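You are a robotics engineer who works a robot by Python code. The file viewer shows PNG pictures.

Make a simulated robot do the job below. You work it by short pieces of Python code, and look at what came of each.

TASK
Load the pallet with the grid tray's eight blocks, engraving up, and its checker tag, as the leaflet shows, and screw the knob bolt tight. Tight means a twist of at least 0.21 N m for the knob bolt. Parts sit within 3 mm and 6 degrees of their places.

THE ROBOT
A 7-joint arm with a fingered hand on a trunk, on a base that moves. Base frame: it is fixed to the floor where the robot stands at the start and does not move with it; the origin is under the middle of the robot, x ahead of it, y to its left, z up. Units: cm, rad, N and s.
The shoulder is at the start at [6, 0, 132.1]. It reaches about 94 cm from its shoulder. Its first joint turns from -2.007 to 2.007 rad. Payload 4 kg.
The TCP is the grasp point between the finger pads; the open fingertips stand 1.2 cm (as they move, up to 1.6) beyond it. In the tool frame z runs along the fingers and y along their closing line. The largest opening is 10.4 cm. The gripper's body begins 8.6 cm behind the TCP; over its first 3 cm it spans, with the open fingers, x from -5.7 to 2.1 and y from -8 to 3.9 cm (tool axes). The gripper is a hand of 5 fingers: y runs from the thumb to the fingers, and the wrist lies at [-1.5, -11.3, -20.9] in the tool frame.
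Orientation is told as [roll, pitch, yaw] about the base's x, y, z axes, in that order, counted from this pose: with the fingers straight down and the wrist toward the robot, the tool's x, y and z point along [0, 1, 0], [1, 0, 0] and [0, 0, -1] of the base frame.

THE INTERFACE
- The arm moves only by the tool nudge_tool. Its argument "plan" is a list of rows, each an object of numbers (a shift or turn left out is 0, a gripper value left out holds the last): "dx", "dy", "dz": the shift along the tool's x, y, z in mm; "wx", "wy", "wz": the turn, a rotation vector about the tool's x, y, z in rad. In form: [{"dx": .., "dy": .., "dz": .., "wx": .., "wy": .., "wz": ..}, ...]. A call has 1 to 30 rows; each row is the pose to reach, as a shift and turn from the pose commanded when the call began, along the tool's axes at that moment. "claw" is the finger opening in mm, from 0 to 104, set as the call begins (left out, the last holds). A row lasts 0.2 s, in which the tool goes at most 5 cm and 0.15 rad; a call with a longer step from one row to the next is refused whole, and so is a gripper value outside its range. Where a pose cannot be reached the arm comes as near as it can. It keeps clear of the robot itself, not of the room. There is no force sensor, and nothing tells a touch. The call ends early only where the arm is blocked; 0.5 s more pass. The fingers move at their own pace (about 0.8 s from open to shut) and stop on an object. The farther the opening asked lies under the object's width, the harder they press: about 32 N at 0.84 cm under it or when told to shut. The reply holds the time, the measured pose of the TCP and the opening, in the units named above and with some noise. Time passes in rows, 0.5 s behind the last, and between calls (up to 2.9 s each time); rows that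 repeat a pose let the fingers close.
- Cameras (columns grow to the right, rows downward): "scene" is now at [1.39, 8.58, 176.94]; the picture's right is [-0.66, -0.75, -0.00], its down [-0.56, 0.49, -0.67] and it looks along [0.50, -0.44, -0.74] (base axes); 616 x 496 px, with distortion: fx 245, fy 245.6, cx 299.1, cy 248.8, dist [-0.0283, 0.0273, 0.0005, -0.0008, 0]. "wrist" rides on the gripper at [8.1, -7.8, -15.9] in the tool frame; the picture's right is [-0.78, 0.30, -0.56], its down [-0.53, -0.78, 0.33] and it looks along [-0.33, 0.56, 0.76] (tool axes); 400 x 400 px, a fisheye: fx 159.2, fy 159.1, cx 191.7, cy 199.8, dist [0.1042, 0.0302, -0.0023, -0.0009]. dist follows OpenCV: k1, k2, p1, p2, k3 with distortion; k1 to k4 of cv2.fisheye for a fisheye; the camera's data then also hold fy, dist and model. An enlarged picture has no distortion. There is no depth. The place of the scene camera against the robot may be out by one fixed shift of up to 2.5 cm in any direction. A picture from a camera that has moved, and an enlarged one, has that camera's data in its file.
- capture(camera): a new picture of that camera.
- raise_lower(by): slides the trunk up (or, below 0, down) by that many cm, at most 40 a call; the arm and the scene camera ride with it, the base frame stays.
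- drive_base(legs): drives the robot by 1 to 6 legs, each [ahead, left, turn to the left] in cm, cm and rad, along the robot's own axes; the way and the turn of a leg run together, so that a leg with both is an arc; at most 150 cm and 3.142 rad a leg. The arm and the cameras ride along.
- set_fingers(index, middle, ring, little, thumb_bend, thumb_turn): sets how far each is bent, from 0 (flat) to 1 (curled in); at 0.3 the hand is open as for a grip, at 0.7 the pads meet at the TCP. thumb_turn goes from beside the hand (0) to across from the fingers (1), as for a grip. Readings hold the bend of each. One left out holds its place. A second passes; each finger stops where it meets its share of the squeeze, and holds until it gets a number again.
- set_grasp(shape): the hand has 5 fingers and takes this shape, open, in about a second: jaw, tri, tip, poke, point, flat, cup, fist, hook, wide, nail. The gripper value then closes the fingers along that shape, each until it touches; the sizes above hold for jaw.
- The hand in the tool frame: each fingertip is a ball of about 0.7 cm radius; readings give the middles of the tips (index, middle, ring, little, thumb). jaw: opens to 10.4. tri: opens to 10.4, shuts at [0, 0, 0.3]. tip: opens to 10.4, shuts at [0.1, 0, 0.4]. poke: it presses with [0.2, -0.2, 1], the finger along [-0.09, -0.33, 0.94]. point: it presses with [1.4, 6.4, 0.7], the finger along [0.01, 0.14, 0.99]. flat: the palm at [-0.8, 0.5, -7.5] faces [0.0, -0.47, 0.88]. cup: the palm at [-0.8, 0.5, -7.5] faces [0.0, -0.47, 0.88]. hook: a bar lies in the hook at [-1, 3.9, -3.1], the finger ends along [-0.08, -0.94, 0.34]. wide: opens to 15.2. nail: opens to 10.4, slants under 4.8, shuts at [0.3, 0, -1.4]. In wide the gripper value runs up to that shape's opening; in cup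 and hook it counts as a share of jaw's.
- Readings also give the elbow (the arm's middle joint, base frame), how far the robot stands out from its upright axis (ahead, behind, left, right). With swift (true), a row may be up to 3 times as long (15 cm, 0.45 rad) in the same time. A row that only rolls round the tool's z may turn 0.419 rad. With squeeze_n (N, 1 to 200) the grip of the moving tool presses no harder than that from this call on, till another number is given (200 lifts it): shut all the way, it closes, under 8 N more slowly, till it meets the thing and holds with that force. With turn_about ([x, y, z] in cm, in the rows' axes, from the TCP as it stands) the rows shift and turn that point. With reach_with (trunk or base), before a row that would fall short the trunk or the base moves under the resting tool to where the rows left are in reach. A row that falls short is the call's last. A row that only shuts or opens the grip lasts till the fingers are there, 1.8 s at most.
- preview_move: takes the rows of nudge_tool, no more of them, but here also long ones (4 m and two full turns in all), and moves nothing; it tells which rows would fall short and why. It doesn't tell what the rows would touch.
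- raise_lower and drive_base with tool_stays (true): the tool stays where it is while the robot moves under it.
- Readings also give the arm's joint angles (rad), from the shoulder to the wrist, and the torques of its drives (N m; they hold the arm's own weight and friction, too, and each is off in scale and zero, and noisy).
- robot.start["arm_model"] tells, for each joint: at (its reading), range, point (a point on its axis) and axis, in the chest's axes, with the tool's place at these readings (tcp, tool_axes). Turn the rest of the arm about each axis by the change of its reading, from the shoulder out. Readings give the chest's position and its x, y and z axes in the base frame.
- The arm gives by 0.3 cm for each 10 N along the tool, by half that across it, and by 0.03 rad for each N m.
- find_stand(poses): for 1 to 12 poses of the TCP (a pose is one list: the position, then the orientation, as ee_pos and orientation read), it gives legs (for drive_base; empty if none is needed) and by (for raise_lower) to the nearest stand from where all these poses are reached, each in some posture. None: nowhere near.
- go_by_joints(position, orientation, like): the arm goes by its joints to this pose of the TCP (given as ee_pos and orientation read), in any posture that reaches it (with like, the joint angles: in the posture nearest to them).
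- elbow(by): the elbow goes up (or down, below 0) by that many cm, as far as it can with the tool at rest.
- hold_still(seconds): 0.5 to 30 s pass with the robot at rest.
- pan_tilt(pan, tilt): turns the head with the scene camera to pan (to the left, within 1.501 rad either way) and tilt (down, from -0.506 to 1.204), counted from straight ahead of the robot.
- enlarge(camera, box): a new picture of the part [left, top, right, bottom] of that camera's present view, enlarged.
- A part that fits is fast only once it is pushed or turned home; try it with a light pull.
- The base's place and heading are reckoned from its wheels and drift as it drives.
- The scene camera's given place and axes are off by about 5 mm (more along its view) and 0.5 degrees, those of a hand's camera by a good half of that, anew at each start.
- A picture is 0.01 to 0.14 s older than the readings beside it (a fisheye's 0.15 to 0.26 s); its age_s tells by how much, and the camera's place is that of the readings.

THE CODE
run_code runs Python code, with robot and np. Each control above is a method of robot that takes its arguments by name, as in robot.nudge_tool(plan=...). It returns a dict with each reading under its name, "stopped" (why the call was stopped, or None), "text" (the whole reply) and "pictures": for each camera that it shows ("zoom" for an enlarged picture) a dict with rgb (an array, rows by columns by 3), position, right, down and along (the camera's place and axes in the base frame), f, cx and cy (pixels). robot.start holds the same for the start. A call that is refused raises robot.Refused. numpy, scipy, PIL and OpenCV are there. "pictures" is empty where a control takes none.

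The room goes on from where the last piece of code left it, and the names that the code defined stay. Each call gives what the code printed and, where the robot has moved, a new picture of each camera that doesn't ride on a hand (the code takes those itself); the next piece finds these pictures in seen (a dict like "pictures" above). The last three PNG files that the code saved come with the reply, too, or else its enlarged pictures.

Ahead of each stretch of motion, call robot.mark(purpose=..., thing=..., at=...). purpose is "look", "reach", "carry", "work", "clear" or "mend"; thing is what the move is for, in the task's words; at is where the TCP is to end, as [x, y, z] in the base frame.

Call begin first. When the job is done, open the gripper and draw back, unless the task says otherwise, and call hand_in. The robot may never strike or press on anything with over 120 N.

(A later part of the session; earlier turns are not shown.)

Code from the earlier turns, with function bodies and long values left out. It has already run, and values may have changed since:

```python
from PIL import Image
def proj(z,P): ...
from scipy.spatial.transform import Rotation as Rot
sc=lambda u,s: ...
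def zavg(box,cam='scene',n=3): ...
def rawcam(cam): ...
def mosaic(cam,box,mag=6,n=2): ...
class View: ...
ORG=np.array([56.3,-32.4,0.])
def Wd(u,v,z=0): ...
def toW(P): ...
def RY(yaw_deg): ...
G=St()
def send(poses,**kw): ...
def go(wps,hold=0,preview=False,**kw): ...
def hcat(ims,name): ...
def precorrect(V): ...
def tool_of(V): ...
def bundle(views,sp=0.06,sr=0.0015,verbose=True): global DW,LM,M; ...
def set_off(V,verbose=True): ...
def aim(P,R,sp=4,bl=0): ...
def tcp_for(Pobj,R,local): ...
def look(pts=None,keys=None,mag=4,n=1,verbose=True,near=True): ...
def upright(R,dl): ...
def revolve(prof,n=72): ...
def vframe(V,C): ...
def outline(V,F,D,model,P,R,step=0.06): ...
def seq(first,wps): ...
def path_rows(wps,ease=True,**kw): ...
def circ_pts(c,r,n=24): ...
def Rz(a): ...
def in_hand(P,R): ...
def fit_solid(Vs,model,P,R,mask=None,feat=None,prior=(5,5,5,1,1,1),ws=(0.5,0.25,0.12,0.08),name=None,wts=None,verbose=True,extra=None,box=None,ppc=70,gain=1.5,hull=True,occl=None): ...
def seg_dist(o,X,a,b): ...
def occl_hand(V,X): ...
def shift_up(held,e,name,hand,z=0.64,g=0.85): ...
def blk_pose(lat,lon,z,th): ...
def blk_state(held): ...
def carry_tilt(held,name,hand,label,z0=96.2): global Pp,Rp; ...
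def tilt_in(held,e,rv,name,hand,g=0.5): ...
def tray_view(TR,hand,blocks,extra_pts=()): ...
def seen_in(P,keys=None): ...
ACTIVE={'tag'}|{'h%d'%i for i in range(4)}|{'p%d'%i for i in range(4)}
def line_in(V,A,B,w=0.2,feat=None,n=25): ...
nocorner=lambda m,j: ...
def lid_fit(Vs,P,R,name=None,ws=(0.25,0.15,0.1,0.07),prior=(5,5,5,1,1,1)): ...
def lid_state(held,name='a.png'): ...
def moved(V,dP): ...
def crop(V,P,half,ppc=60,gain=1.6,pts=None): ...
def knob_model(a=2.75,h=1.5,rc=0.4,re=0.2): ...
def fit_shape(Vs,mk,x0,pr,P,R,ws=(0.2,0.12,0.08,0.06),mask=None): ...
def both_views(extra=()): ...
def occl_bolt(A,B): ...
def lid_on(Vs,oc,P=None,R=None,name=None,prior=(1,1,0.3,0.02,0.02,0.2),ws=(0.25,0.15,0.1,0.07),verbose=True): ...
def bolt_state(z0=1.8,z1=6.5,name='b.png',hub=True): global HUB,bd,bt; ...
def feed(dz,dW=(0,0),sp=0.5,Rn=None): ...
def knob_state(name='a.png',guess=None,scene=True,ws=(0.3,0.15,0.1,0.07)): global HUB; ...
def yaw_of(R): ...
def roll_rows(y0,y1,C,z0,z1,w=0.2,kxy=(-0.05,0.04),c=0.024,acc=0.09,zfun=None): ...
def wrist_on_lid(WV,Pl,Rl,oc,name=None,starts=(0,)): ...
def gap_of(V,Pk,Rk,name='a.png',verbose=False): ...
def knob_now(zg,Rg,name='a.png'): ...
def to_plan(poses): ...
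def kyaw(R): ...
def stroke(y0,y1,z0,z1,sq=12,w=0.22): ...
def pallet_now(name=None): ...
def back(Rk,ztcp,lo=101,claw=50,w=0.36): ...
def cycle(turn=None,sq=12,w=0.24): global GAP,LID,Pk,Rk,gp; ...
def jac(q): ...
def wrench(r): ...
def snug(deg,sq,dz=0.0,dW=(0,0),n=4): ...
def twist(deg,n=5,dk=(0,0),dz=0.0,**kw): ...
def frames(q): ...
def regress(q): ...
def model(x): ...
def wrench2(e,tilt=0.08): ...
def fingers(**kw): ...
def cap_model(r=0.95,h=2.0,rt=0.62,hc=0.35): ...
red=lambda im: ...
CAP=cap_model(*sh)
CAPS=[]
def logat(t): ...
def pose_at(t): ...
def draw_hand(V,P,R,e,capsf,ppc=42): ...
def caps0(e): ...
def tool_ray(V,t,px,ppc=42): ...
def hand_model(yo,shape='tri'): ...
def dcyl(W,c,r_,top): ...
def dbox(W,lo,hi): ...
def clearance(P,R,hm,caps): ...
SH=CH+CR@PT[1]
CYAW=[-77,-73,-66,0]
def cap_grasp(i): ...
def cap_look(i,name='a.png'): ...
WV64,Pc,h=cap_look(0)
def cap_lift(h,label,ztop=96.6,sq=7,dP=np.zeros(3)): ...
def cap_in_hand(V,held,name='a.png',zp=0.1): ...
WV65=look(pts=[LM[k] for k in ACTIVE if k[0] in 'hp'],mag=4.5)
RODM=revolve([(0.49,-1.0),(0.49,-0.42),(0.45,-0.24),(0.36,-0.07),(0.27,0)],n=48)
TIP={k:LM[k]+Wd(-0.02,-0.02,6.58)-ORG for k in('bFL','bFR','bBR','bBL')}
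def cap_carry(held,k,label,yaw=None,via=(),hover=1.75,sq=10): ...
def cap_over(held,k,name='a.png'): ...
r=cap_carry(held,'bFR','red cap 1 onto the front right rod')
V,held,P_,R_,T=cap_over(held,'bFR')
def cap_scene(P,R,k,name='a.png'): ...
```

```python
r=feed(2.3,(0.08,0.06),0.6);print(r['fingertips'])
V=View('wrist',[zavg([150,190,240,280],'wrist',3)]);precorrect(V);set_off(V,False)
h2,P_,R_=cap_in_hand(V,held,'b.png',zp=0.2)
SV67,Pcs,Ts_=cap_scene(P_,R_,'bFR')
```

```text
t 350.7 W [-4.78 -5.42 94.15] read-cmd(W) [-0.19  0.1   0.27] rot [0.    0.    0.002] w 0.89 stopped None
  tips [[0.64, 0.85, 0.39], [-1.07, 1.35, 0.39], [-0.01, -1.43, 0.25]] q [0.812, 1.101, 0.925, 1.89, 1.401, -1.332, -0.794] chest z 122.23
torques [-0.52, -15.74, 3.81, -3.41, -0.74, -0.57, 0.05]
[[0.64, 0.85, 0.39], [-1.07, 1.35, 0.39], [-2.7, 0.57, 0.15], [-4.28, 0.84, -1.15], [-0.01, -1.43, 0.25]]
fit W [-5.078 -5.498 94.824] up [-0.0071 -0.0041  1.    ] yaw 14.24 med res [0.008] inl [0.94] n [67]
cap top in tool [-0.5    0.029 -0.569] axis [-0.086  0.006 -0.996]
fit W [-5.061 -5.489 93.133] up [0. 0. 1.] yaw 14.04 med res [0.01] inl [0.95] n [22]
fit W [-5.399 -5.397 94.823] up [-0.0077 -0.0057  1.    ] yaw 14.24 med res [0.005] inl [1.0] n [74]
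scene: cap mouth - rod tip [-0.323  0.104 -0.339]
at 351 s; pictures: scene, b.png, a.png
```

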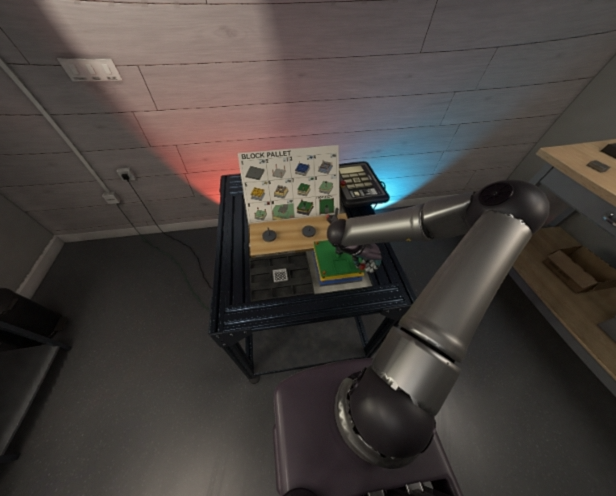

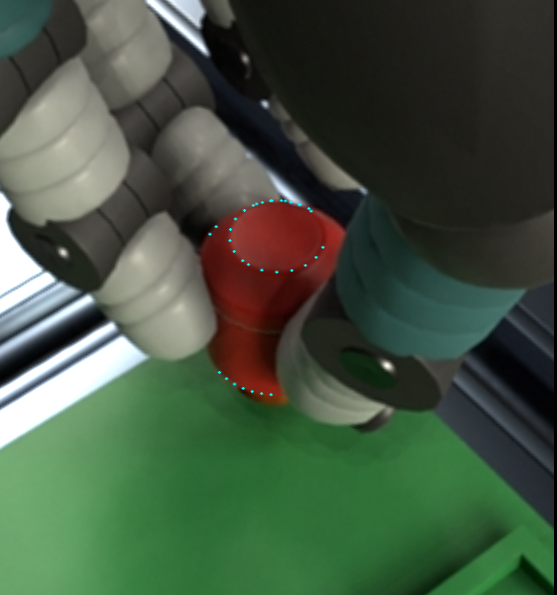

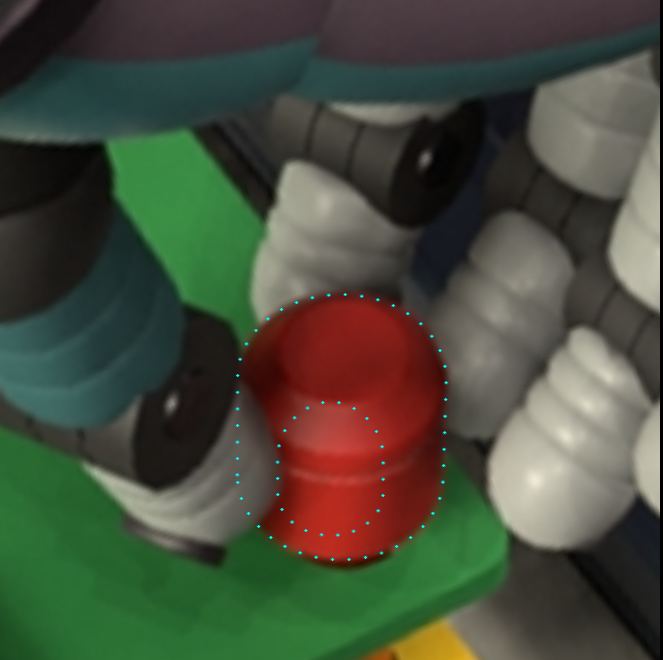

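```python
def cap_push(dz,sq=16):
    robot.mark(purpose='work',thing='press the red cap home',at=(G.P+G.off-[0,0,dz-0.3]).round(1).tolist())
    r=send([(G.P-[0,0,dz*s],G.R) for s in(0.4,0.75,1.0)],claw=0,squeeze_n=sq);print(r['fingertips']);wrench2(r);return r
def cap_height(k,name='a.png',SV=None):
    c=proj(rawcam('scene'),np.array([TIP[k]]))[0]
    SV=View('scene',[zavg([c[0]-30,c[1]-24,c[0]+30,c[1]+24],'scene',4)]);precorrect(SV)
    Pc,Rc=fit_solid([SV],CAP,np.r_[TIP[k][:2],94.15],np.eye(3),prior=(0.02,0.02,1,0.005,0.005,1e-4),ws=(0.4,0.2,0.12,0.06),occl=occl_hand,name=name,box=1.8,ppc=110,gain=1.7);return SV,Pc
TIP['bFR'][:2]=Wd(-5.22,-5.47,0)[:2]
r=cap_push(0.85)
V=View('wrist',[zavg([150,190,240,280],'wrist',3)]);precorrect(V);set_off(V,False)
h2,P_,R_=cap_in_hand(V,h2,'b.png',zp=0.2)
SV68,Pc=cap_height('bFR')
```

```text
t 351.9 W [-4.79 -5.33 93.35] read-cmd(W) [-0.2   0.19  0.32] rot [-0.001 -0.003  0.004] w 0.95 stopped None
  tips [[0.56, 0.97, 0.28], [-1.07, 1.35, 0.39], [0.0, -1.27, 0.34]] q [0.803, 1.117, 0.909, 1.885, 1.384, -1.326, -0.78] chest z 122.24
[[0.56, 0.97, 0.28], [-1.07, 1.35, 0.39], [-2.7, 0.57, 0.15], [-4.28, 0.84, -1.15], [0.0, -1.27, 0.34]]
351.9 w 0.95 F [-1.4  0.4 -3.8] M [-0.02 -0.    0.  ] about the bolt -0.10 +- 0.07
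fit W [-5.124 -5.432 94.062] up [-0.0049  0.0109  0.9999] yaw 14.33 med res [0.005] inl [0.97] n [62]
cap top in tool [-0.527  0.031 -0.615] axis [-0.08  -0.006 -0.997]
fit W [-5.228 -5.481 93.863] up [0.001  0.0012 1.    ] yaw 14.04 med res [0.006] inl [1.0] n [47]
at 352 s; pictures: scene, b.png, a.png
```

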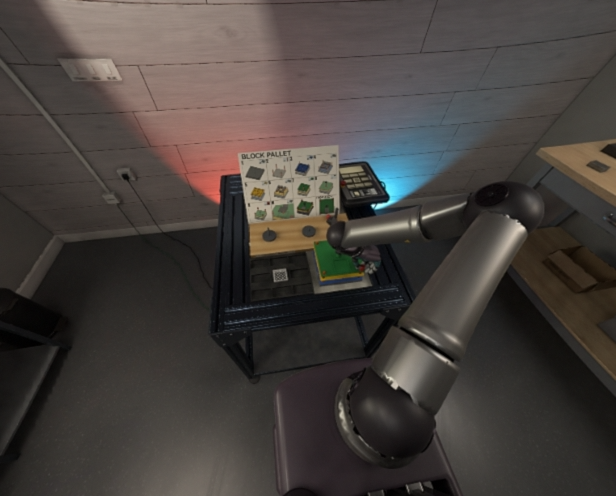

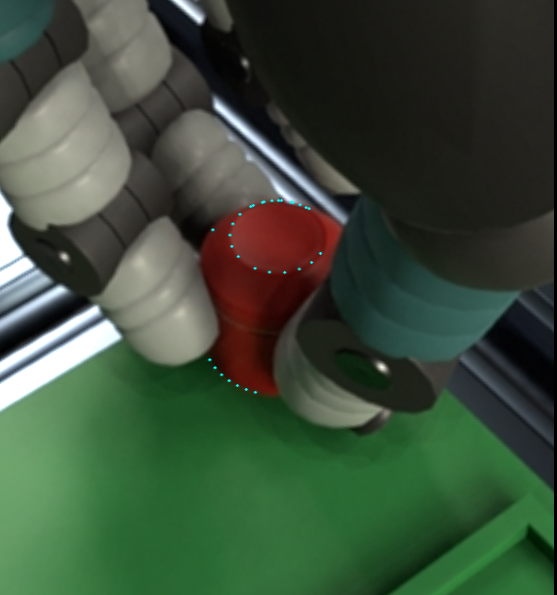

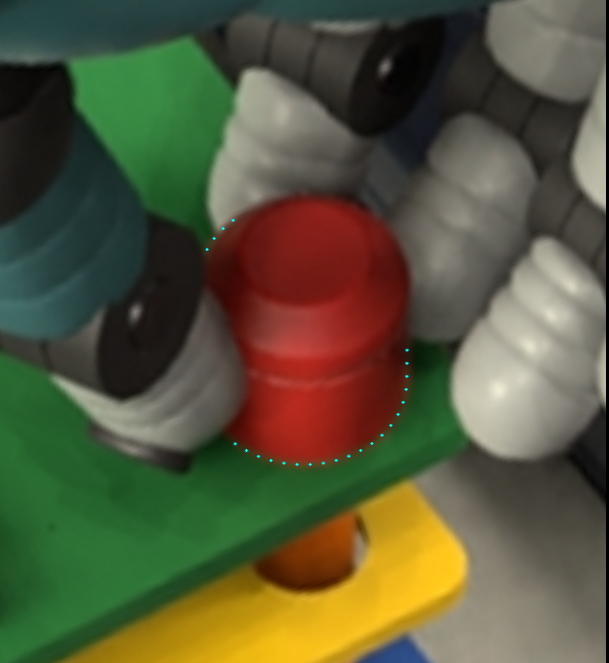

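```python
r=send([(G.P-[0,0,0.15],G.R),(G.P-[0,0,0.27],G.R)]);wrench2(r)
V=View('wrist',[zavg([150,190,240,280],'wrist',3)]);precorrect(V);set_off(V,False)
h2,P_,R_=cap_in_hand(V,h2,'b.png',zp=0.2)
SV68,Pc=cap_height('bFR')
```

```text
t 352.6 W [-4.5  -5.37 93.25] read-cmd(W) [0.08 0.15 0.49] rot [-0.001 -0.003  0.006] w 0.88 stopped None
  tips [[0.56, 0.79, 0.28], [-1.18, 1.3, 0.43], [-0.05, -1.16, 0.25]] q [0.801, 1.121, 0.908, 1.883, 1.382, -1.326, -0.78] chest z 122.24
352.6 w 0.88 F [-0.7 -1.7 -8.8] M [-0.   -0.02 -0.04] about the bolt 0.05 +- 0.07
fit W [-5.146 -5.569 94.013] up [-0.0095  0.0197  0.9998] yaw 14.32 med res [0.004] inl [1.0] n [54]
cap top in tool [-0.597  0.098 -0.651] axis [-0.08  -0.015 -0.997]
fit W [-5.233 -5.489 93.868] up [0.0013 0.0018 1.    ] yaw 14.04 med res [0.009] inl [1.0] n [43]
at 353 s; pictures: scene, b.png, a.png
```

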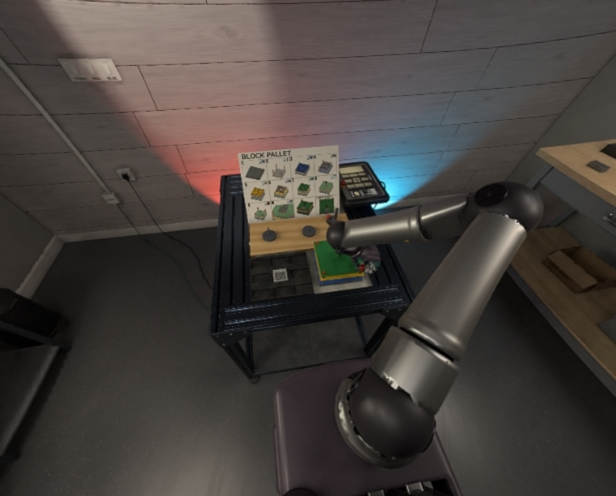

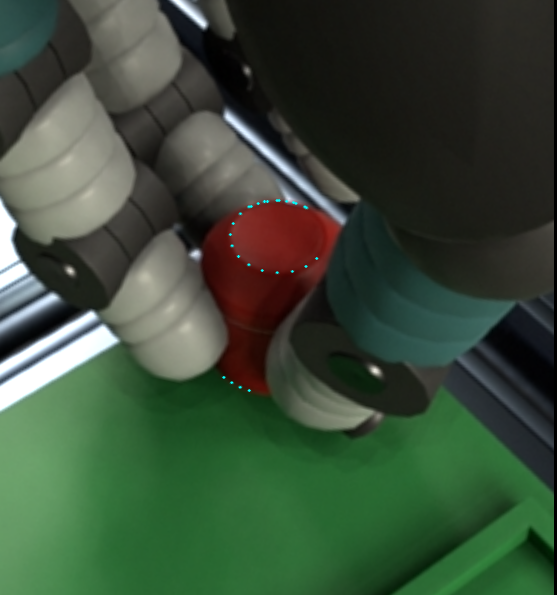

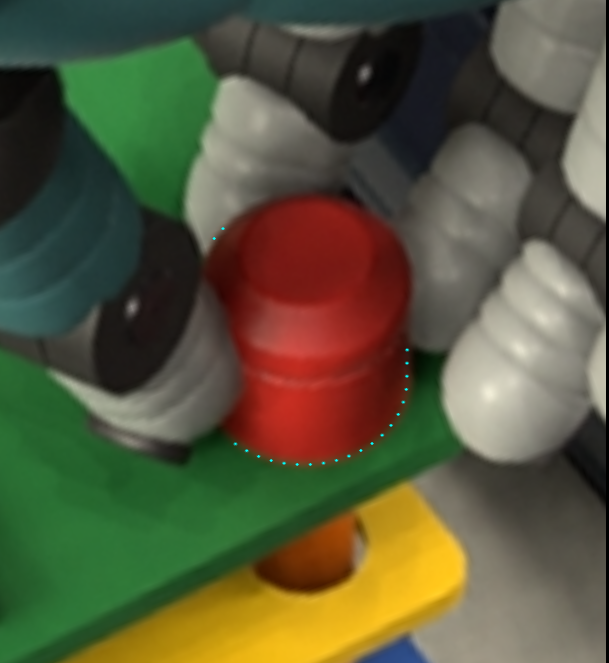

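```python
CAPPED={'bFR'};ACTIVE.add('h0')
def cap_reach(i,zs=96.1,hover=2.3):
    G.off=Wd(-0.18,0.24,0.18)-ORG;G.roff=Rot.from_rotvec([0.004,0.002,0.001]).as_matrix()
    Pg,R=cap_grasp(i);up=G.P.copy();up[2]=zs;hi=Pg.copy();hi[2]=zs-0.5
    robot.mark(purpose='reach',thing='red cap %d'%(i+1),at=Pg.round(1).tolist())
    first=[(G.P+[0,0,0.15],G.R),(G.P+[0,0,0.3],G.R)]
    r=send(seq(first,[(up,G.R,2.4,1.0),aim(hi,R,4.2,2.2),aim(Pg+[0,0,hover],R,2.4)]),claw=28)
    WV,Pc,h=cap_look(i);print('moved by',(toW(Pc)-toW(CAPS[i])).round(2));return WV,Pc,h
KX=-0.15
WV69,Pc,h=cap_reach(1)
```

```text
t 355.7 W [18.98 -3.64 89.93] read-cmd(W) [-0.04  0.31  0.05] rot [-0.002  0.001  0.001] w 2.86 stopped None
  tips [[0.54, 2.06, 0.41], [-1.06, 2.14, 0.46], [0.01, -2.14, 0.31]] q [0.408, 1.454, 0.89, 0.932, 1.424, -1.25, -1.244] chest z 122.11
wrist reg [ 0.0151  0.1306  0.0841  0.      0.0009 -0.0012] {'h1': 0.015, 'h2': 0.015, 'h3': 0.01, 'p2': 0.022, 'p3': 0.029}
tool W [18.899 -3.54  90.042] off W [-0.118  0.408  0.162] rot off [ 0.0009  0.001  -0.0002]
fit W [18.708 -3.794 88.195] up [-0.  0.  1.] yaw 14.04 med res [0.007] inl [0.95] n [132]
cap top in tool [-0.258  0.182  1.848]
moved by [-0.    0.01  0.  ]
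at 356 s; pictures: scene, a.png
```

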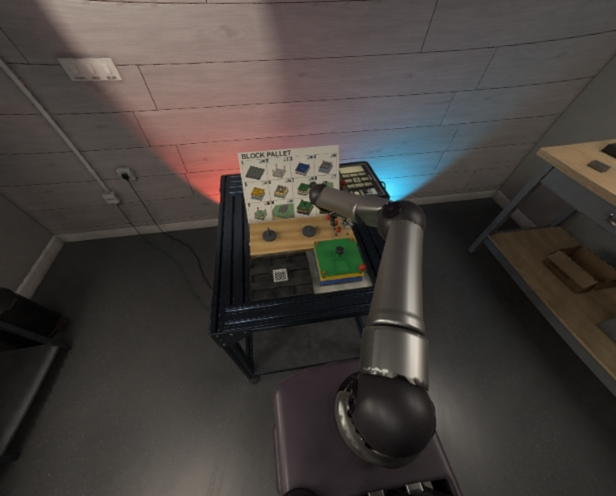

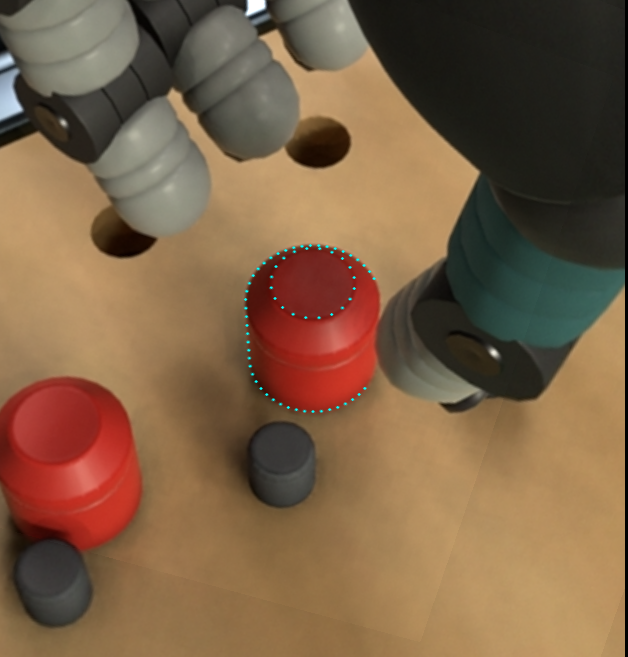

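```python
def cap_down(i,h,stale=0.1):
    dP=G.Rt@np.array([(h[0][0]-KX)*0.8,(h[0][1]-0.05)*0.8,0]);dz=h[0][2]-stale+0.45;P0_=G.P.copy()
    r=go([(P0_+dP-[0,0,0.5],G.R,0.7,0),(P0_+dP-[0,0,dz],G.R,1.0)]);return cap_look(i)
def cap_fetch(h,k,label,via=(),yaw=None,hover=1.75,zs=96.6):
    R=G.Rt if yaw is None else RY(yaw);hl=np.array([-0.35,0.03,h[0][2]-0.05])
    P=tcp_for(TIP[k]+[0,0,hover+2.03],R,hl)
    robot.mark(purpose='carry',thing=label,at=(P-[0,0,hover+1.05]).round(1).tolist())
    P0_=G.P.copy();top=P0_.copy();top[2]=zs-0.2
    G.off=Wd(-0.15,0.22,0.22)-ORG;G.roff=Rot.from_rotvec([0.002,0.0,0.001]).as_matrix()
    r=send(seq([(P0_,G.R),(P0_+[0,0,0.08],G.R)],[(P0_+[0,0,1.0],G.R,0.8,0),(top,G.R,2.8,1.5)]+[aim(v,R,3.6,2.0) for v in via]+[aim(P,R,3.2)]),claw=0,squeeze_n=7)
    print(r['fingertips']);return (hl,h[1])
WV70,Pc,h=cap_down(1,h)
if abs(h[0][0]-KX)<0.25 and abs(h[0][1])<0.3 and abs(h[0][2]+0.43)<0.22:
    held=cap_fetch(h,'bBR','red cap 2 onto the back right rod')
    V,held,P_,R_,T=cap_over(held,'bBR');SV71,Pcs,Ts_=cap_scene(P_,R_,'bBR','c.png')
```

```text
t 357.1 W [18.75 -3.82 87.87] read-cmd(W) [-0.22  0.26  0.19] rot [0.    0.001 0.001] w 2.86 stopped None
  tips [[0.54, 2.06, 0.41], [-1.06, 2.14, 0.46], [0.01, -2.14, 0.31]] q [0.401, 1.491, 0.874, 0.909, 1.41, -1.225, -1.232] chest z 122.11
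wrist reg [-0.0396  0.1072 -0.0118  0.0005  0.0006 -0.0012] {'h1': 0.007, 'h3': 0.01, 'p2': 0.018}
tool W [18.798 -3.752 87.917] off W [-0.167  0.322  0.234] rot off [ 0.0015  0.003  -0.0005]
fit W [18.717 -3.811 88.195] up [-0. -0.  1.] yaw 14.04 med res [0.005] inl [0.99] n [141]
cap top in tool [-0.095  0.034 -0.278]
t 360.3 W [ 8.71 -5.61 96.48] read-cmd(W) [-0.15  0.1   0.12] rot [0.001 0.001 0.002] w 1.07 stopped None
  tips [[0.6, 1.22, 0.43], [-1.15, 1.19, 0.38], [0.06, -1.47, 0.39]] q [0.667, 1.189, 0.939, 1.471, 1.429, -1.283, -1.063] chest z 122.15
[[0.6, 1.22, 0.43], [-1.15, 1.19, 0.38], [-2.85, 0.56, -0.07], [-4.28, 0.82, -1.27], [0.06, -1.47, 0.39]]
fit W [ 8.601 -5.592 96.914] up [ 0.0584 -0.0139  0.9982] yaw 14.10 med res [0.006] inl [0.96] n [77]
cap top in tool [-0.13   0.022 -0.329] axis [ 0.05   0.03  -0.998]
fit W [ 8.259 -5.602 93.133] up [-0.  0.  1.] yaw 14.04 med res [0.011] inl [1.0] n [6]
cap mouth - rod tip (u,v,z) [0.223 0.037 1.755] lean [ 0.058 -0.014]
fit W [ 8.415 -5.653 93.133] up [-0. -0.  1.] yaw 14.04 med res [0.013] inl [0.97] n [37]
fit W [ 8.535 -5.592 96.913] up [ 0.0575 -0.0135  0.9983] yaw 14.10 med res [0.004] inl [1.0] n [68]
scene: cap mouth - rod tip [0.003 0.089 1.753]
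at 360 s; pictures: scene, b.png, a.png, c.png
```

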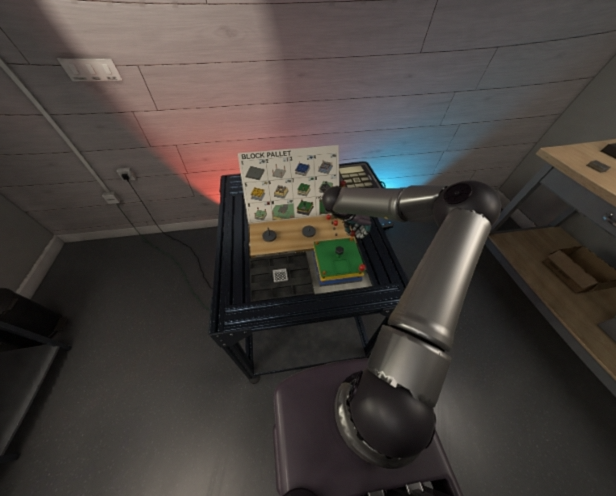

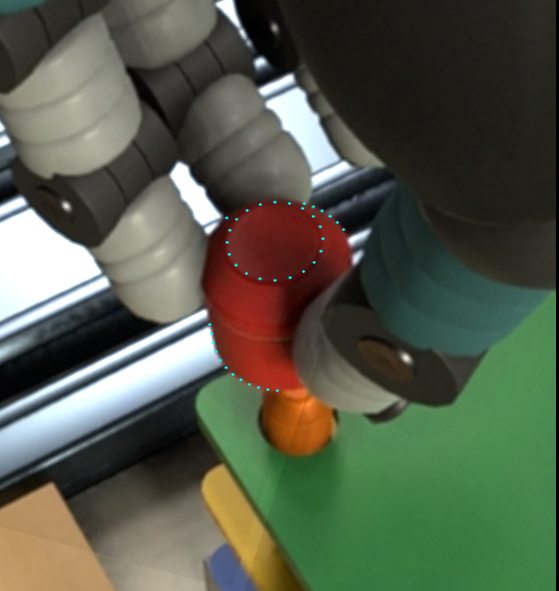

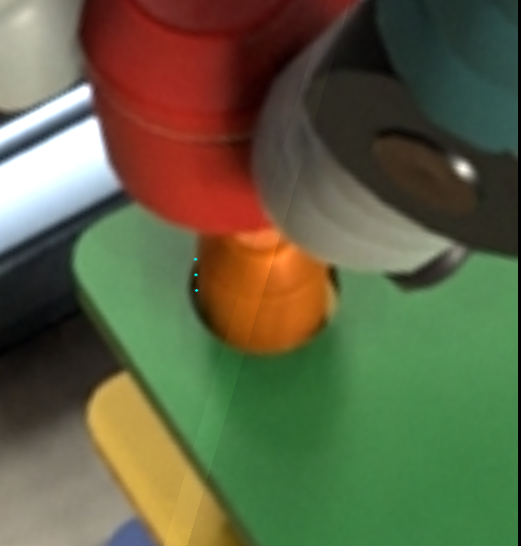

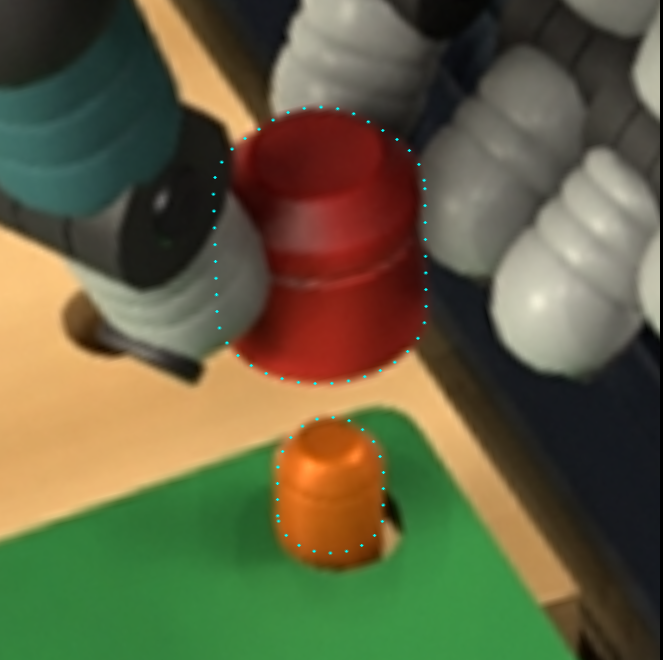

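```python
def cap_set(held,k,err,gapz):
    mouth=held[0]-held[1][:,2]*2.03;Rn=upright(G.Rt,held[1][:,2]);dR=Rn@G.Rt.T
    dP=(G.Rt-Rn)@mouth-(Wd(err[0],err[1],0)-ORG);P0_=G.P.copy();Rc_=dR@G.R
    r=go([(P0_+dP-[0,0,0.6],Rc_,0.6,0),(P0_+dP-[0,0,gapz+0.5],Rc_,0.6)]);wrench2(r)
    V=View('wrist',[zavg([150,190,240,280],'wrist',3)]);precorrect(V);set_off(V,False)
    h2,P_,R_=cap_in_hand(V,held,'b.png',zp=0.2)
    if h2[0][2]-held[0][2]<-0.25 or abs(R_[2,2])<0.99: print('CAUGHT');return h2,False
    dz=G.P[2]-(92.76-(-0.5-held[0][2]));print('push',dz)
    r=cap_push(dz);V=View('wrist',[zavg([150,190,240,280],'wrist',3)]);precorrect(V);set_off(V,False)
    h2,P_,R_=cap_in_hand(V,h2,'b.png',zp=0.2);cap_height(k);return h2,True
TIP['bBR'][:2]=Ts_[:2]
h2,ok=cap_set(held,'bBR',(0.04,0.07),1.72)
```

```text
t 362.2 W [ 8.71 -5.7  94.37] read-cmd(W) [-0.02  0.06  0.22] rot [0.007 0.002 0.002] w 1.07 stopped None
  tips [[0.6, 1.22, 0.43], [-1.15, 1.19, 0.38], [0.06, -1.47, 0.39]] q [0.667, 1.211, 0.902, 1.515, 1.346, -1.234, -0.949] chest z 122.15
362.2 w 1.07 F [ 1.  -0.5 -0.9] M [-0.01  0.02 -0.05] about the bolt 0.01 +- 0.07
fit W [ 8.529 -5.788 94.652] up [ 0.007  -0.0055  1.    ] yaw 14.12 med res [0.004] inl [0.99] n [79]
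cap top in tool [-0.113  0.003 -0.35 ] axis [ 0.056  0.036 -0.998]
push 1.2240539737740619
t 363.1 W [ 8.74 -5.51 93.53] read-cmd(W) [0.01 0.25 0.6 ] rot [ 0.003 -0.003  0.002] w 0.95 stopped None
  tips [[0.68, 1.05, 0.4], [-1.24, 1.03, 0.4], [0.07, -1.3, 0.28]] q [0.658, 1.227, 0.89, 1.508, 1.332, -1.227, -0.934] chest z 122.25
[[0.68, 1.05, 0.4], [-1.24, 1.03, 0.4], [-2.69, 0.5, 0.02], [-4.28, 0.64, -1.22], [0.07, -1.3, 0.28]]
363.1 w 0.95 F [  0.4  -1.2 -10.3] M [-0.02  0.   -0.02] about the bolt -0.06 +- 0.07
fit W [ 8.627 -5.581 94.058] up [-0.0188 -0.0023  0.9998] yaw 14.18 med res [0.005] inl [0.97] n [69]
cap top in tool [-0.155  0.066 -0.464] axis [ 0.035  0.026 -0.999]
fit W [ 8.424 -5.636 94.043] up [-0.0011 -0.0013  1.    ] yaw 14.04 med res [0.008] inl [1.0] n [55]
at 363 s; pictures: scene, b.png, a.png
```

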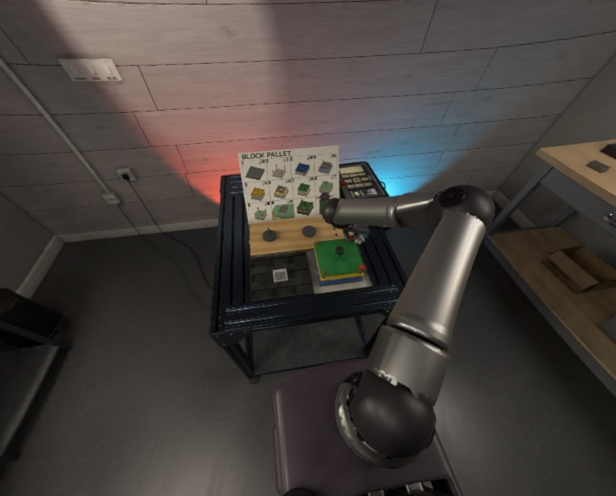

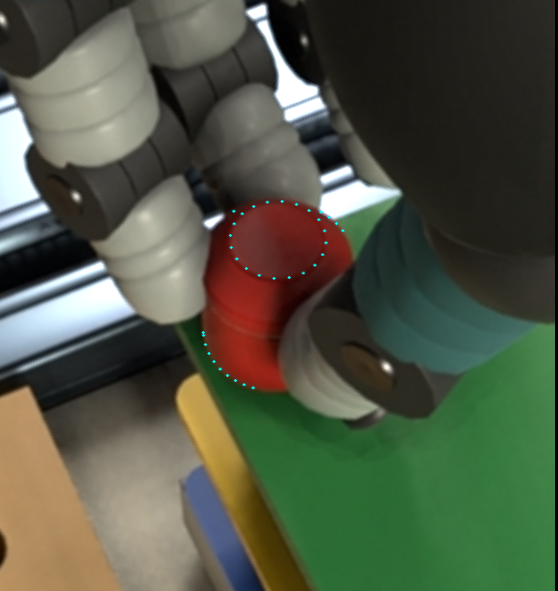

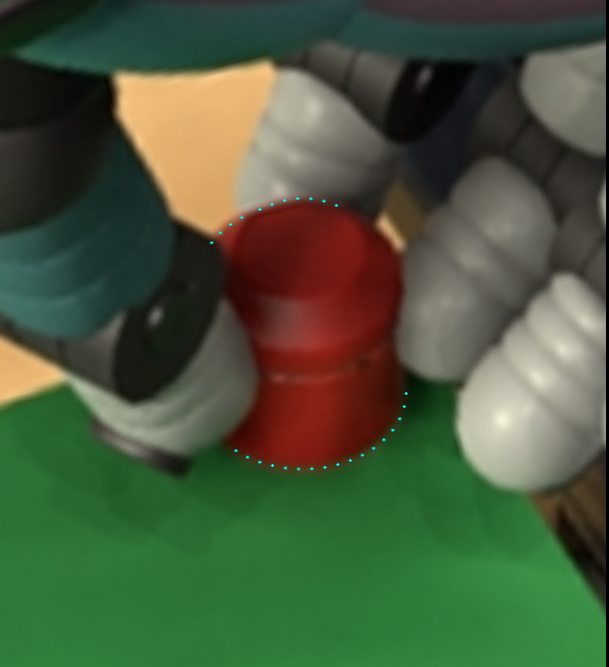

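```python
CAPPED.add('bBR');hm=hand_model(2.15,'jaw');o={}
for y in range(-76,-57,3):
    R=RY(y);P=np.r_[CAPS[2][:2],87.8]-R@np.array([KX,0.05,0]);o[y]=clearance(P,R,hm,[3])+(round(np.linalg.norm(P+R@[-1.5,-11.3,-20.9]-SH),1),)
print(o);CYAW[2]=max(o,key=lambda y:o[y][0]);print(CYAW)
WV72,Pc,h=cap_reach(2)
```

```text
{-76: (0.45, 'peg3', np.float64(67.4)), -73: (0.53, 'peg3', np.float64(66.8)), -70: (0.6, 'peg3', np.float64(66.3)), -67: (0.68, 'peg3', np.float64(65.8)), -64: (0.57, 'tube', np.float64(65.4)), -61: (0.38, 'tube', np.float64(64.9)), -58: (0.19, 'tube', np.float64(64.4))}
[-77, -73, -67, 0]
t 365.7 W [23.07 -3.49 89.91] read-cmd(W) [0.06 0.25 0.03] rot [ 0.004  0.001 -0.003] w 2.89 stopped None
  tips [[0.59, 2.15, 0.41], [-1.15, 2.13, 0.35], [0.04, -2.17, 0.26]] q [0.332, 1.518, 0.904, 0.714, 1.442, -1.185, -1.449] chest z 122.08
wrist reg [-0.0443  0.1691  0.0888  0.0015  0.003   0.    ] {'h2': 0.009, 'p0': 0.026, 'p3': 0.02}
tool W [23.038 -3.344 90.206] off W [0.024 0.395 0.326] rot off [ 0.0053  0.0031 -0.0028]
fit W [22.71  -3.624 88.191] up [-0.  0.  1.] yaw 14.04 med res [0.005] inl [0.95] n [129]
cap top in tool [-0.409  0.134  2.015]
moved by [-0.01 -0.02  0.  ]
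at 366 s; pictures: scene, a.png
```

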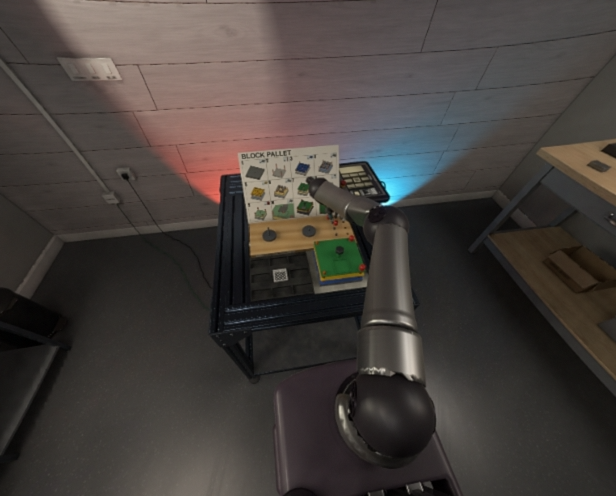

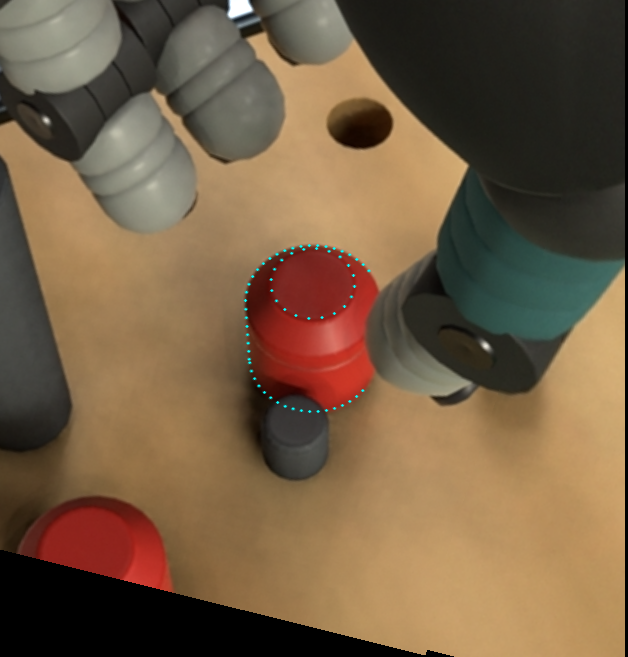

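```python
WV73,Pc,h=cap_down(2,h,stale=0.16)
if abs(h[0][0]-KX)<0.25 and abs(h[0][1])<0.3 and abs(h[0][2]+0.43)<0.25:
    held=cap_fetch(h,'bBL','red cap 3 onto the back left rod',hover=1.9)
    V,held,P_,R_,T=cap_over(held,'bBL');SV74,Pcs,Ts_=cap_scene(P_,R_,'bBL','c.png')
```

```text
t 366.9 W [22.88 -3.72 87.78] read-cmd(W) [0.03 0.16 0.21] rot [ 0.004  0.001 -0.005] w 2.89 stopped None
  tips [[0.59, 2.15, 0.41], [-1.15, 2.13, 0.35], [0.04, -2.17, 0.26]] q [0.328, 1.557, 0.89, 0.698, 1.428, -1.159, -1.433] chest z 122.08
wrist reg [ 0.0034 -0.0197  0.1165 -0.0008  0.0012 -0.0002] {'h0': 0.011, 'p3': 0.008}
tool W [22.785 -3.597 87.857] off W [-0.064  0.285  0.282] rot off [ 0.0052  0.0035 -0.0036]
fit W [22.722 -3.604 88.191] up [-0. -0.  1.] yaw 14.04 med res [0.005] inl [0.99] n [140]
cap top in tool [-0.062 -0.018 -0.334]
t 370.6 W [ 8.95  8.15 96.61] read-cmd(W) [-0.07  0.19  0.15] rot [0.002 0.002 0.001] w 1.1 stopped None
  tips [[0.58, 1.19, 0.36], [-1.06, 1.16, 0.43], [-0.07, -1.52, 0.31]] q [0.438, 1.199, 0.979, 1.492, 1.456, -1.389, -0.948] chest z 122.12
[[0.58, 1.19, 0.36], [-1.06, 1.16, 0.43], [-2.78, 0.56, -0.02], [-4.33, 0.83, -1.19], [-0.07, -1.52, 0.31]]
fit W [ 8.711  8.034 97.129] up [-0.0189 -0.0392  0.9991] yaw 14.05 med res [0.007] inl [1.0] n [90]
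cap top in tool [-0.187  0.084 -0.402] axis [-0.038  0.028 -0.999]
fit W [ 8.551  7.994 93.133] up [-0.  0.  1.] yaw 14.04 med res [0.006] inl [1.0] n [5]
cap mouth - rod tip (u,v,z) [0.199 0.119 1.968] lean [-0.019 -0.039]
fit W [ 8.577  8.047 93.133] up [-0. -0.  1.] yaw 14.04 med res [0.011] inl [0.97] n [35]
fit W [ 8.712  8.25  97.129] up [-0.0193 -0.0386  0.9991] yaw 14.05 med res [0.005] inl [1.0] n [59]
scene: cap mouth - rod tip [0.173 0.281 1.968]
at 371 s; pictures: scene, b.png, a.png, c.png
```

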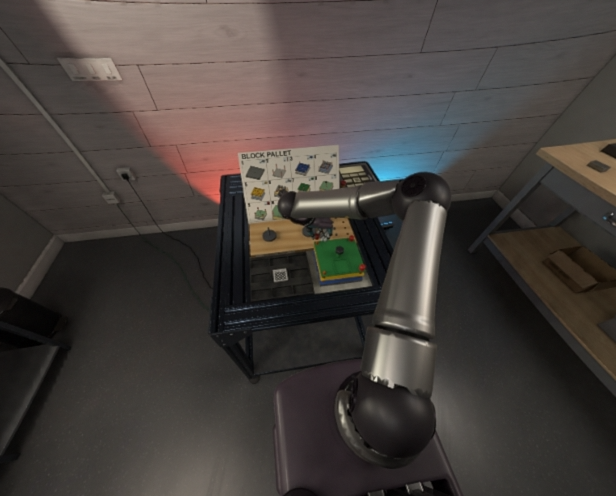

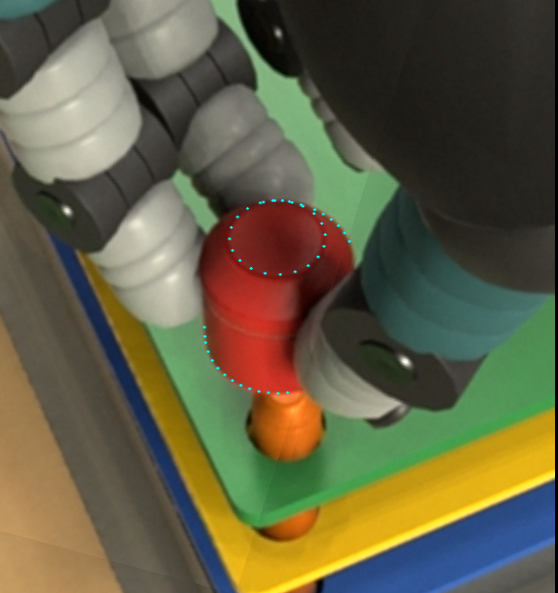

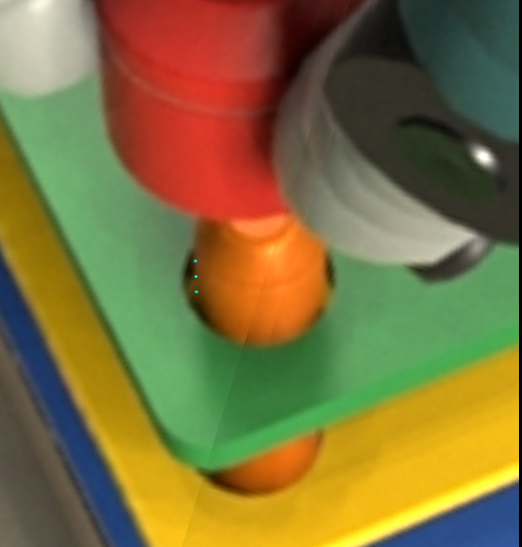

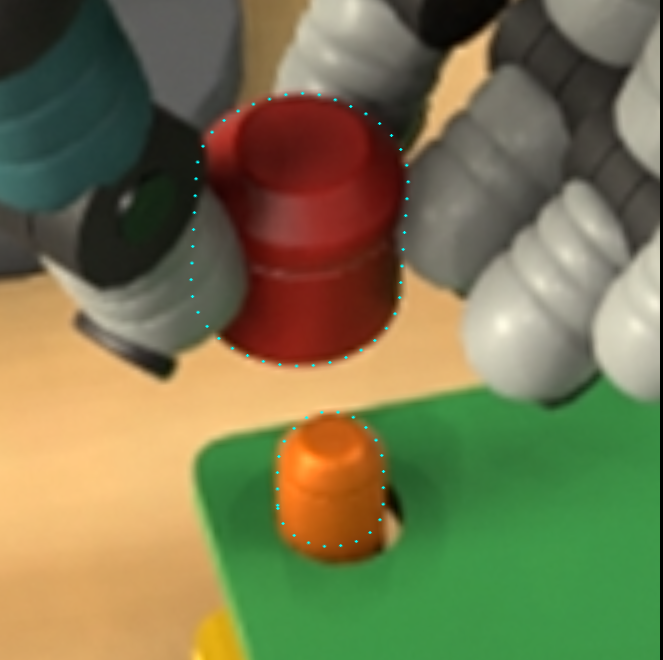

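```python
TIP['bBL'][:2]=Ts_[:2]
h2,ok=cap_set(held,'bBL',(0.14,0.26),1.94)
```

```text
t 372.4 W [ 8.69  7.91 94.35] read-cmd(W) [-0.22  0.15  0.34] rot [-0.002  0.001  0.002] w 1.1 stopped None
  tips [[0.58, 1.19, 0.36], [-1.06, 1.16, 0.43], [-0.07, -1.52, 0.31]] q [0.396, 1.243, 0.934, 1.461, 1.431, -1.4, -0.935] chest z 122.12
372.4 w 1.1 F [ 0.9 -0.5 -0.7] M [-0.02  0.01 -0.03] about the bolt -0.11 +- 0.07
fit W [ 8.752  8.003 94.981] up [ 0.0056 -0.0138  0.9999] yaw 14.17 med res [0.005] inl [1.0] n [94]
cap top in tool [-0.119  0.017 -0.541] axis [-0.036  0.044 -0.998]
push 1.1538378334272323
t 373.3 W [ 8.85  8.04 93.29] read-cmd(W) [-0.05  0.27  0.43] rot [-0.003  0.     0.002] w 0.99 stopped None
  tips [[0.69, 1.1, 0.38], [-0.99, 1.09, 0.38], [0.04, -1.31, 0.19]] q [0.389, 1.26, 0.922, 1.456, 1.419, -1.391, -0.925] chest z 122.11
[[0.69, 1.1, 0.38], [-0.99, 1.09, 0.38], [-2.76, 0.56, 0.04], [-4.29, 0.76, -1.24], [0.04, -1.31, 0.19]]
373.3 w 0.99 F [ 1.6 -1.1 -6.5] M [-0.01  0.02 -0.01] about the bolt -0.18 +- 0.07
fit W [ 8.843  7.996 94.173] up [ 0.0313 -0.0179  0.9994] yaw 14.24 med res [0.004] inl [0.99] n [86]
cap top in tool [-0.075  0.115 -0.646] axis [-0.014  0.06  -0.998]
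fit W [ 8.58   8.059 94.115] up [-0.0001 -0.0008  1.    ] yaw 14.04 med res [0.006] inl [0.98] n [50]
at 373 s; pictures: scene, b.png, a.png
```

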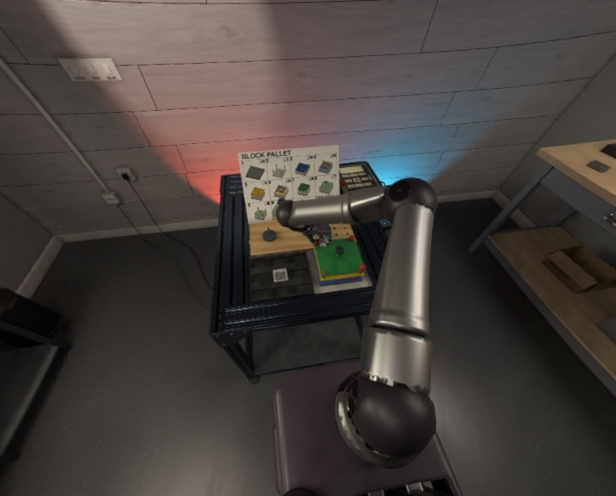

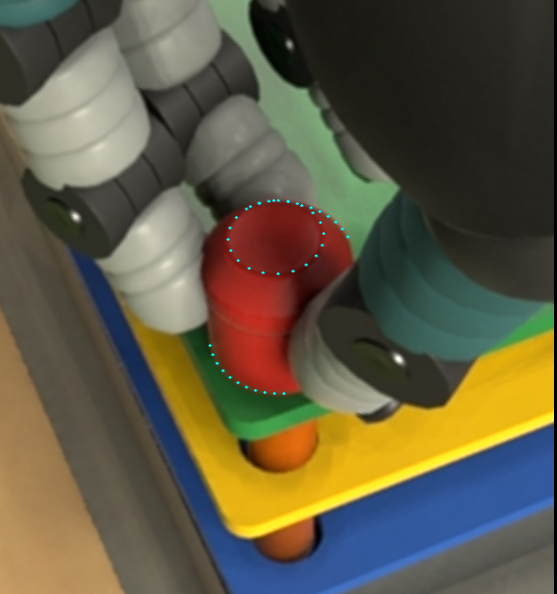

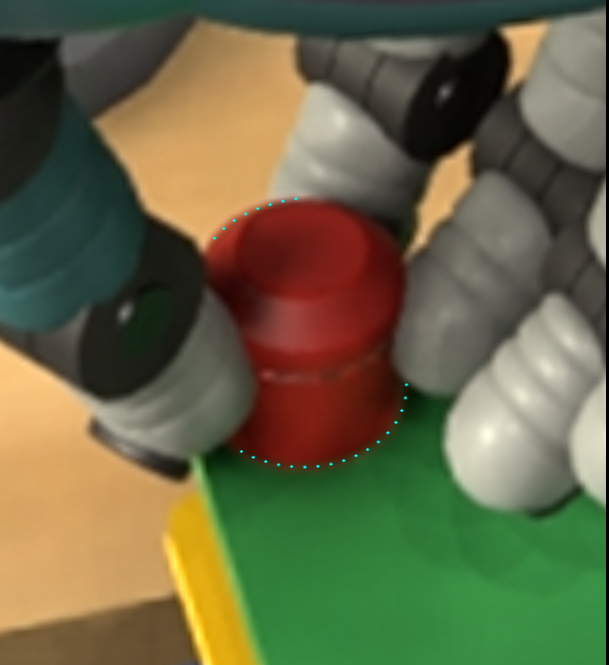

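```python
CAPPED.add('bBL');CYAW[3]=15
for yo in(2.15,0.6):
    R=RY(15);P=np.r_[CAPS[3][:2],87.8]-R@np.array([KX,0.05,0]);print(clearance(P,R,hand_model(yo,'jaw'),[]),np.linalg.norm(P+R@[-1.5,-11.3,-20.9]-SH))
WV75,Pc,h=cap_reach(3,zs=96.4)
```

```text
(0.29, 'peg3') 66.84660954732527
(0.32, 'tube') 66.84660954732527
Traceback (most recent call last):
  File "code194", line 4, in <module>
    WV75,Pc,h=cap_reach(3,zs=96.4)
              ~~~~~~~~~^^^^^^^^^^^
  File "code188", line 7, in cap_reach
    r=send(seq(first,[(up,G.R,2.4,1.0),aim(hi,R,4.2,2.2),aim(Pg+[0,0,hover],R,2.4)]),claw=28)
           ~~~^^^^^^^^^^^^^^^^^^^^^^^^^^^^^^^^^^^^^^^^^^^^^^^^^^^^^^^^^^^^^^^^^^^^^^
  File "code50", line 6, in seq
    pv=robot.preview_move(plan=to_plan(poses));assert 'every row is in reach' in pv['text'],pv['text']
                                                      ^^^^^^^^^^^^^^^^^^^^^^^^^^^^^^^^^^^^^
AssertionError: would fall short: row 15, 16, 17, 18, 19, 20 (row 15: joint 7 at its end (1 is at the shoulder); short by 1.1 cm and 0.07 rad; another posture of the arm reaches the last pose; with reach_with the robot looks for a place from which the rows are in reach)
fingertips at the last pose, as now bent (base frame): [[83.3, -39.4, 89.7], [83.3, -41.1, 89.7], [82.7, -42.9, 90.1], [82.9, -44.4, 91.3], [80.9, -40.1, 89.9]]
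at 373 s; pictures: scene
```

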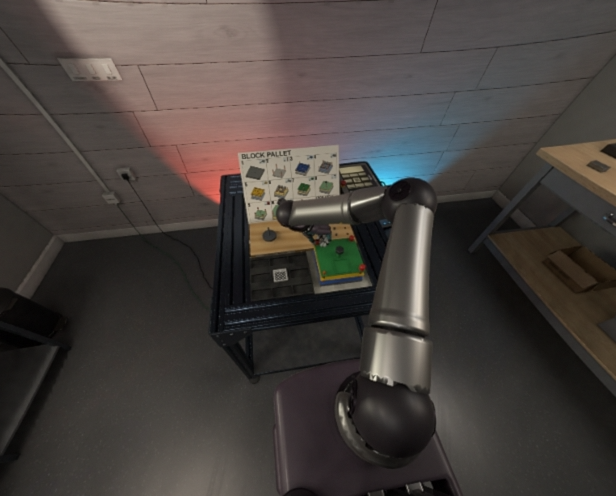

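```python
def try_path(wps,first=None):
    first=first or [(G.P+[0,0,0.15],G.R),(G.P+[0,0,0.3],G.R)]
    P0_,R0s=G.P,G.R;G.P,G.R=first[-1];poses=list(first)+path_rows(wps);G.P,G.R=P0_,R0s
    if len(poses)>30: return poses,'too long %d'%len(poses)
    t=robot.preview_move(plan=to_plan(poses))['text'].split('\n')[0];return poses,'%d rows: %s'%(len(poses),t[:150])
G.off=Wd(-0.18,0.24,0.18)-ORG
up=G.P.copy();up[2]=96.4
for y in(15,10,5,0):
    CYAW[3]=y;Pg,R=cap_grasp(3);hi=Pg.copy();hi[2]=95.9
    for fr,yy in((None,None),(0.15,y),(0.15,30),(0.4,y),(0.0,40)):
        mid=[] if fr is None else [aim((up+G.off)*(1-fr)+hi*fr+[0,0,0.8],RY(yy),4.2,1.5)]
        _,t=try_path([(up,G.R,2.4,1.0)]+mid+[aim(hi,R,4.2,2.2),aim(Pg,R,2.4)]);print(y,fr,yy,t)
```

```text
15 None None 21 rows: would fall short: row 15, 16, 17, 18, 19, 20, 21 (row 15: joint 7 at its end (1 is at the shoulder); short by 1.2 cm and 0.07 rad; another posture of 
15 0.15 15 25 rows: every row is in reach
15 0.15 30 27 rows: every row is in reach
15 0.4 15 23 rows: would fall short: row 16, 17, 18, 19, 20, 21, 22, 23 (row 16: joint 7 at its end (1 is at the shoulder); short by 1.2 cm and 0.0 rad; another posture 
15 0.0 40 29 rows: every row is in reach
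10 None None 20 rows: would fall short: row 15, 16, 17, 18, 19, 20 (row 15: joint 7 at its end (1 is at the shoulder); short by 2.3 cm and 0.052 rad; another posture of the
10 0.15 10 24 rows: would fall short: row 18, 19, 20, 21, 22, 23, 24 (row 18: joint 7 at its end (1 is at the shoulder); short by 1.9 cm and 0.0 rad; another posture of t
10 0.15 30 27 rows: every row is in reach
10 0.4 10 23 rows: would fall short: row 17, 18, 19, 20, 21, 22, 23 (row 17: joint 7 at its end (1 is at the shoulder); short by 2.4 cm and 0.0 rad; another posture of t
10 0.0 40 29 rows: every row is in reach
5 None None 19 rows: would fall short: row 15, 16, 17, 18, 19 (row 15: joint 7 at its end (1 is at the shoulder); short by 2.4 cm and 0.0 rad; another posture of the arm r
5 0.15 5 23 rows: would fall short: row 18, 19, 20, 21, 22, 23 (row 18: joint 7 at its end (1 is at the shoulder); short by 0.4 cm and 0.0 rad; another posture of the a
5 0.15 30 27 rows: every row is in reach
5 0.4 5 22 rows: would fall short: row 17, 18, 19, 20, 21, 22 (row 17: joint 7 at its end (1 is at the shoulder); short by 0.6 cm and 0.0 rad; another posture of the a
5 0.0 40 29 rows: every row is in reach
0 None None 19 rows: every row is in reach
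0 0.15 0 23 rows: every row is in reach
0 0.15 30 27 rows: every row is in reach
0 0.4 0 21 rows: every row is in reach
0 0.0 40 30 rows: every row is in reach
at 373 s; pictures: scene
```

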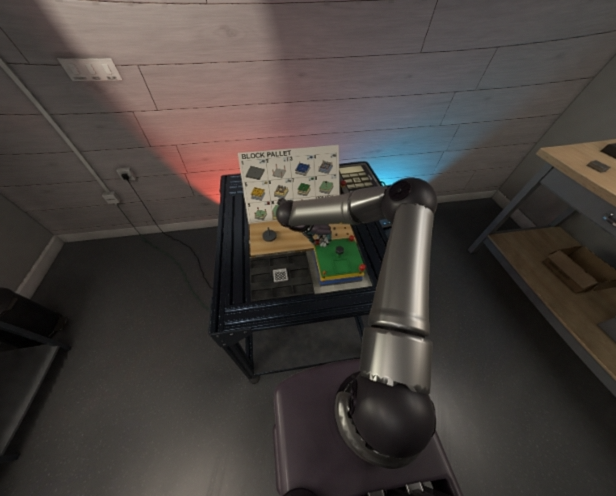

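```python
CYAW[3]=15;Pg,R=cap_grasp(3);hi=Pg.copy();hi[2]=95.9
poses,t=try_path([(up,G.R,2.4,1.0),aim((up+G.off)*0.85+hi*0.15+[0,0,0.8],RY(24),4.2,1.5),aim(hi,R,4.2,2.0),aim(Pg+[0,0,2.3],R,2.4)]);print(t)
if 'every row' in t:
    robot.mark(purpose='reach',thing='red cap 4',at=Pg.round(1).tolist())
    r=send(poses,claw=27)
    WV75,Pc,h=cap_look(3);print('moved by',(toW(Pc)-toW(CAPS[3])).round(2))
    Image.fromarray(WV75.raw['rgb']).resize((1000,1000),Image.BICUBIC).save('b.png')
```

```text
25 rows: every row is in reach
t 379.6 W [26.98 -1.3  90.07] read-cmd(W) [-0.07  0.06  0.19] rot [0.    0.001 0.001] w 2.77 stopped None
  tips [[0.7, 2.1, 0.48], [-1.06, 2.1, 0.38], [-0.02, -2.18, 0.2]] q [0.12, 1.436, -0.356, 0.646, 1.023, 0.644, -1.045] chest z 122.29
wrist reg [-0.0336 -0.0196  0.1569 -0.0009  0.0008  0.0002] {'h0': 0.012, 'h1': 0.003, 'h2': 0.003, 'h3': 0.008}
tool W [26.973 -1.238 90.319] off W [-0.076  0.122  0.439] rot off [-0.0016 -0.0001  0.0012]
fit W [26.941 -1.28  88.19 ] up [0. 0. 1.] yaw 14.04 med res [0.005] inl [1.0] n [135]
cap top in tool [-0.02  -0.046  2.129]
moved by [-0.02 -0.03  0.  ]
at 380 s; pictures: scene, a.png, b.png
```

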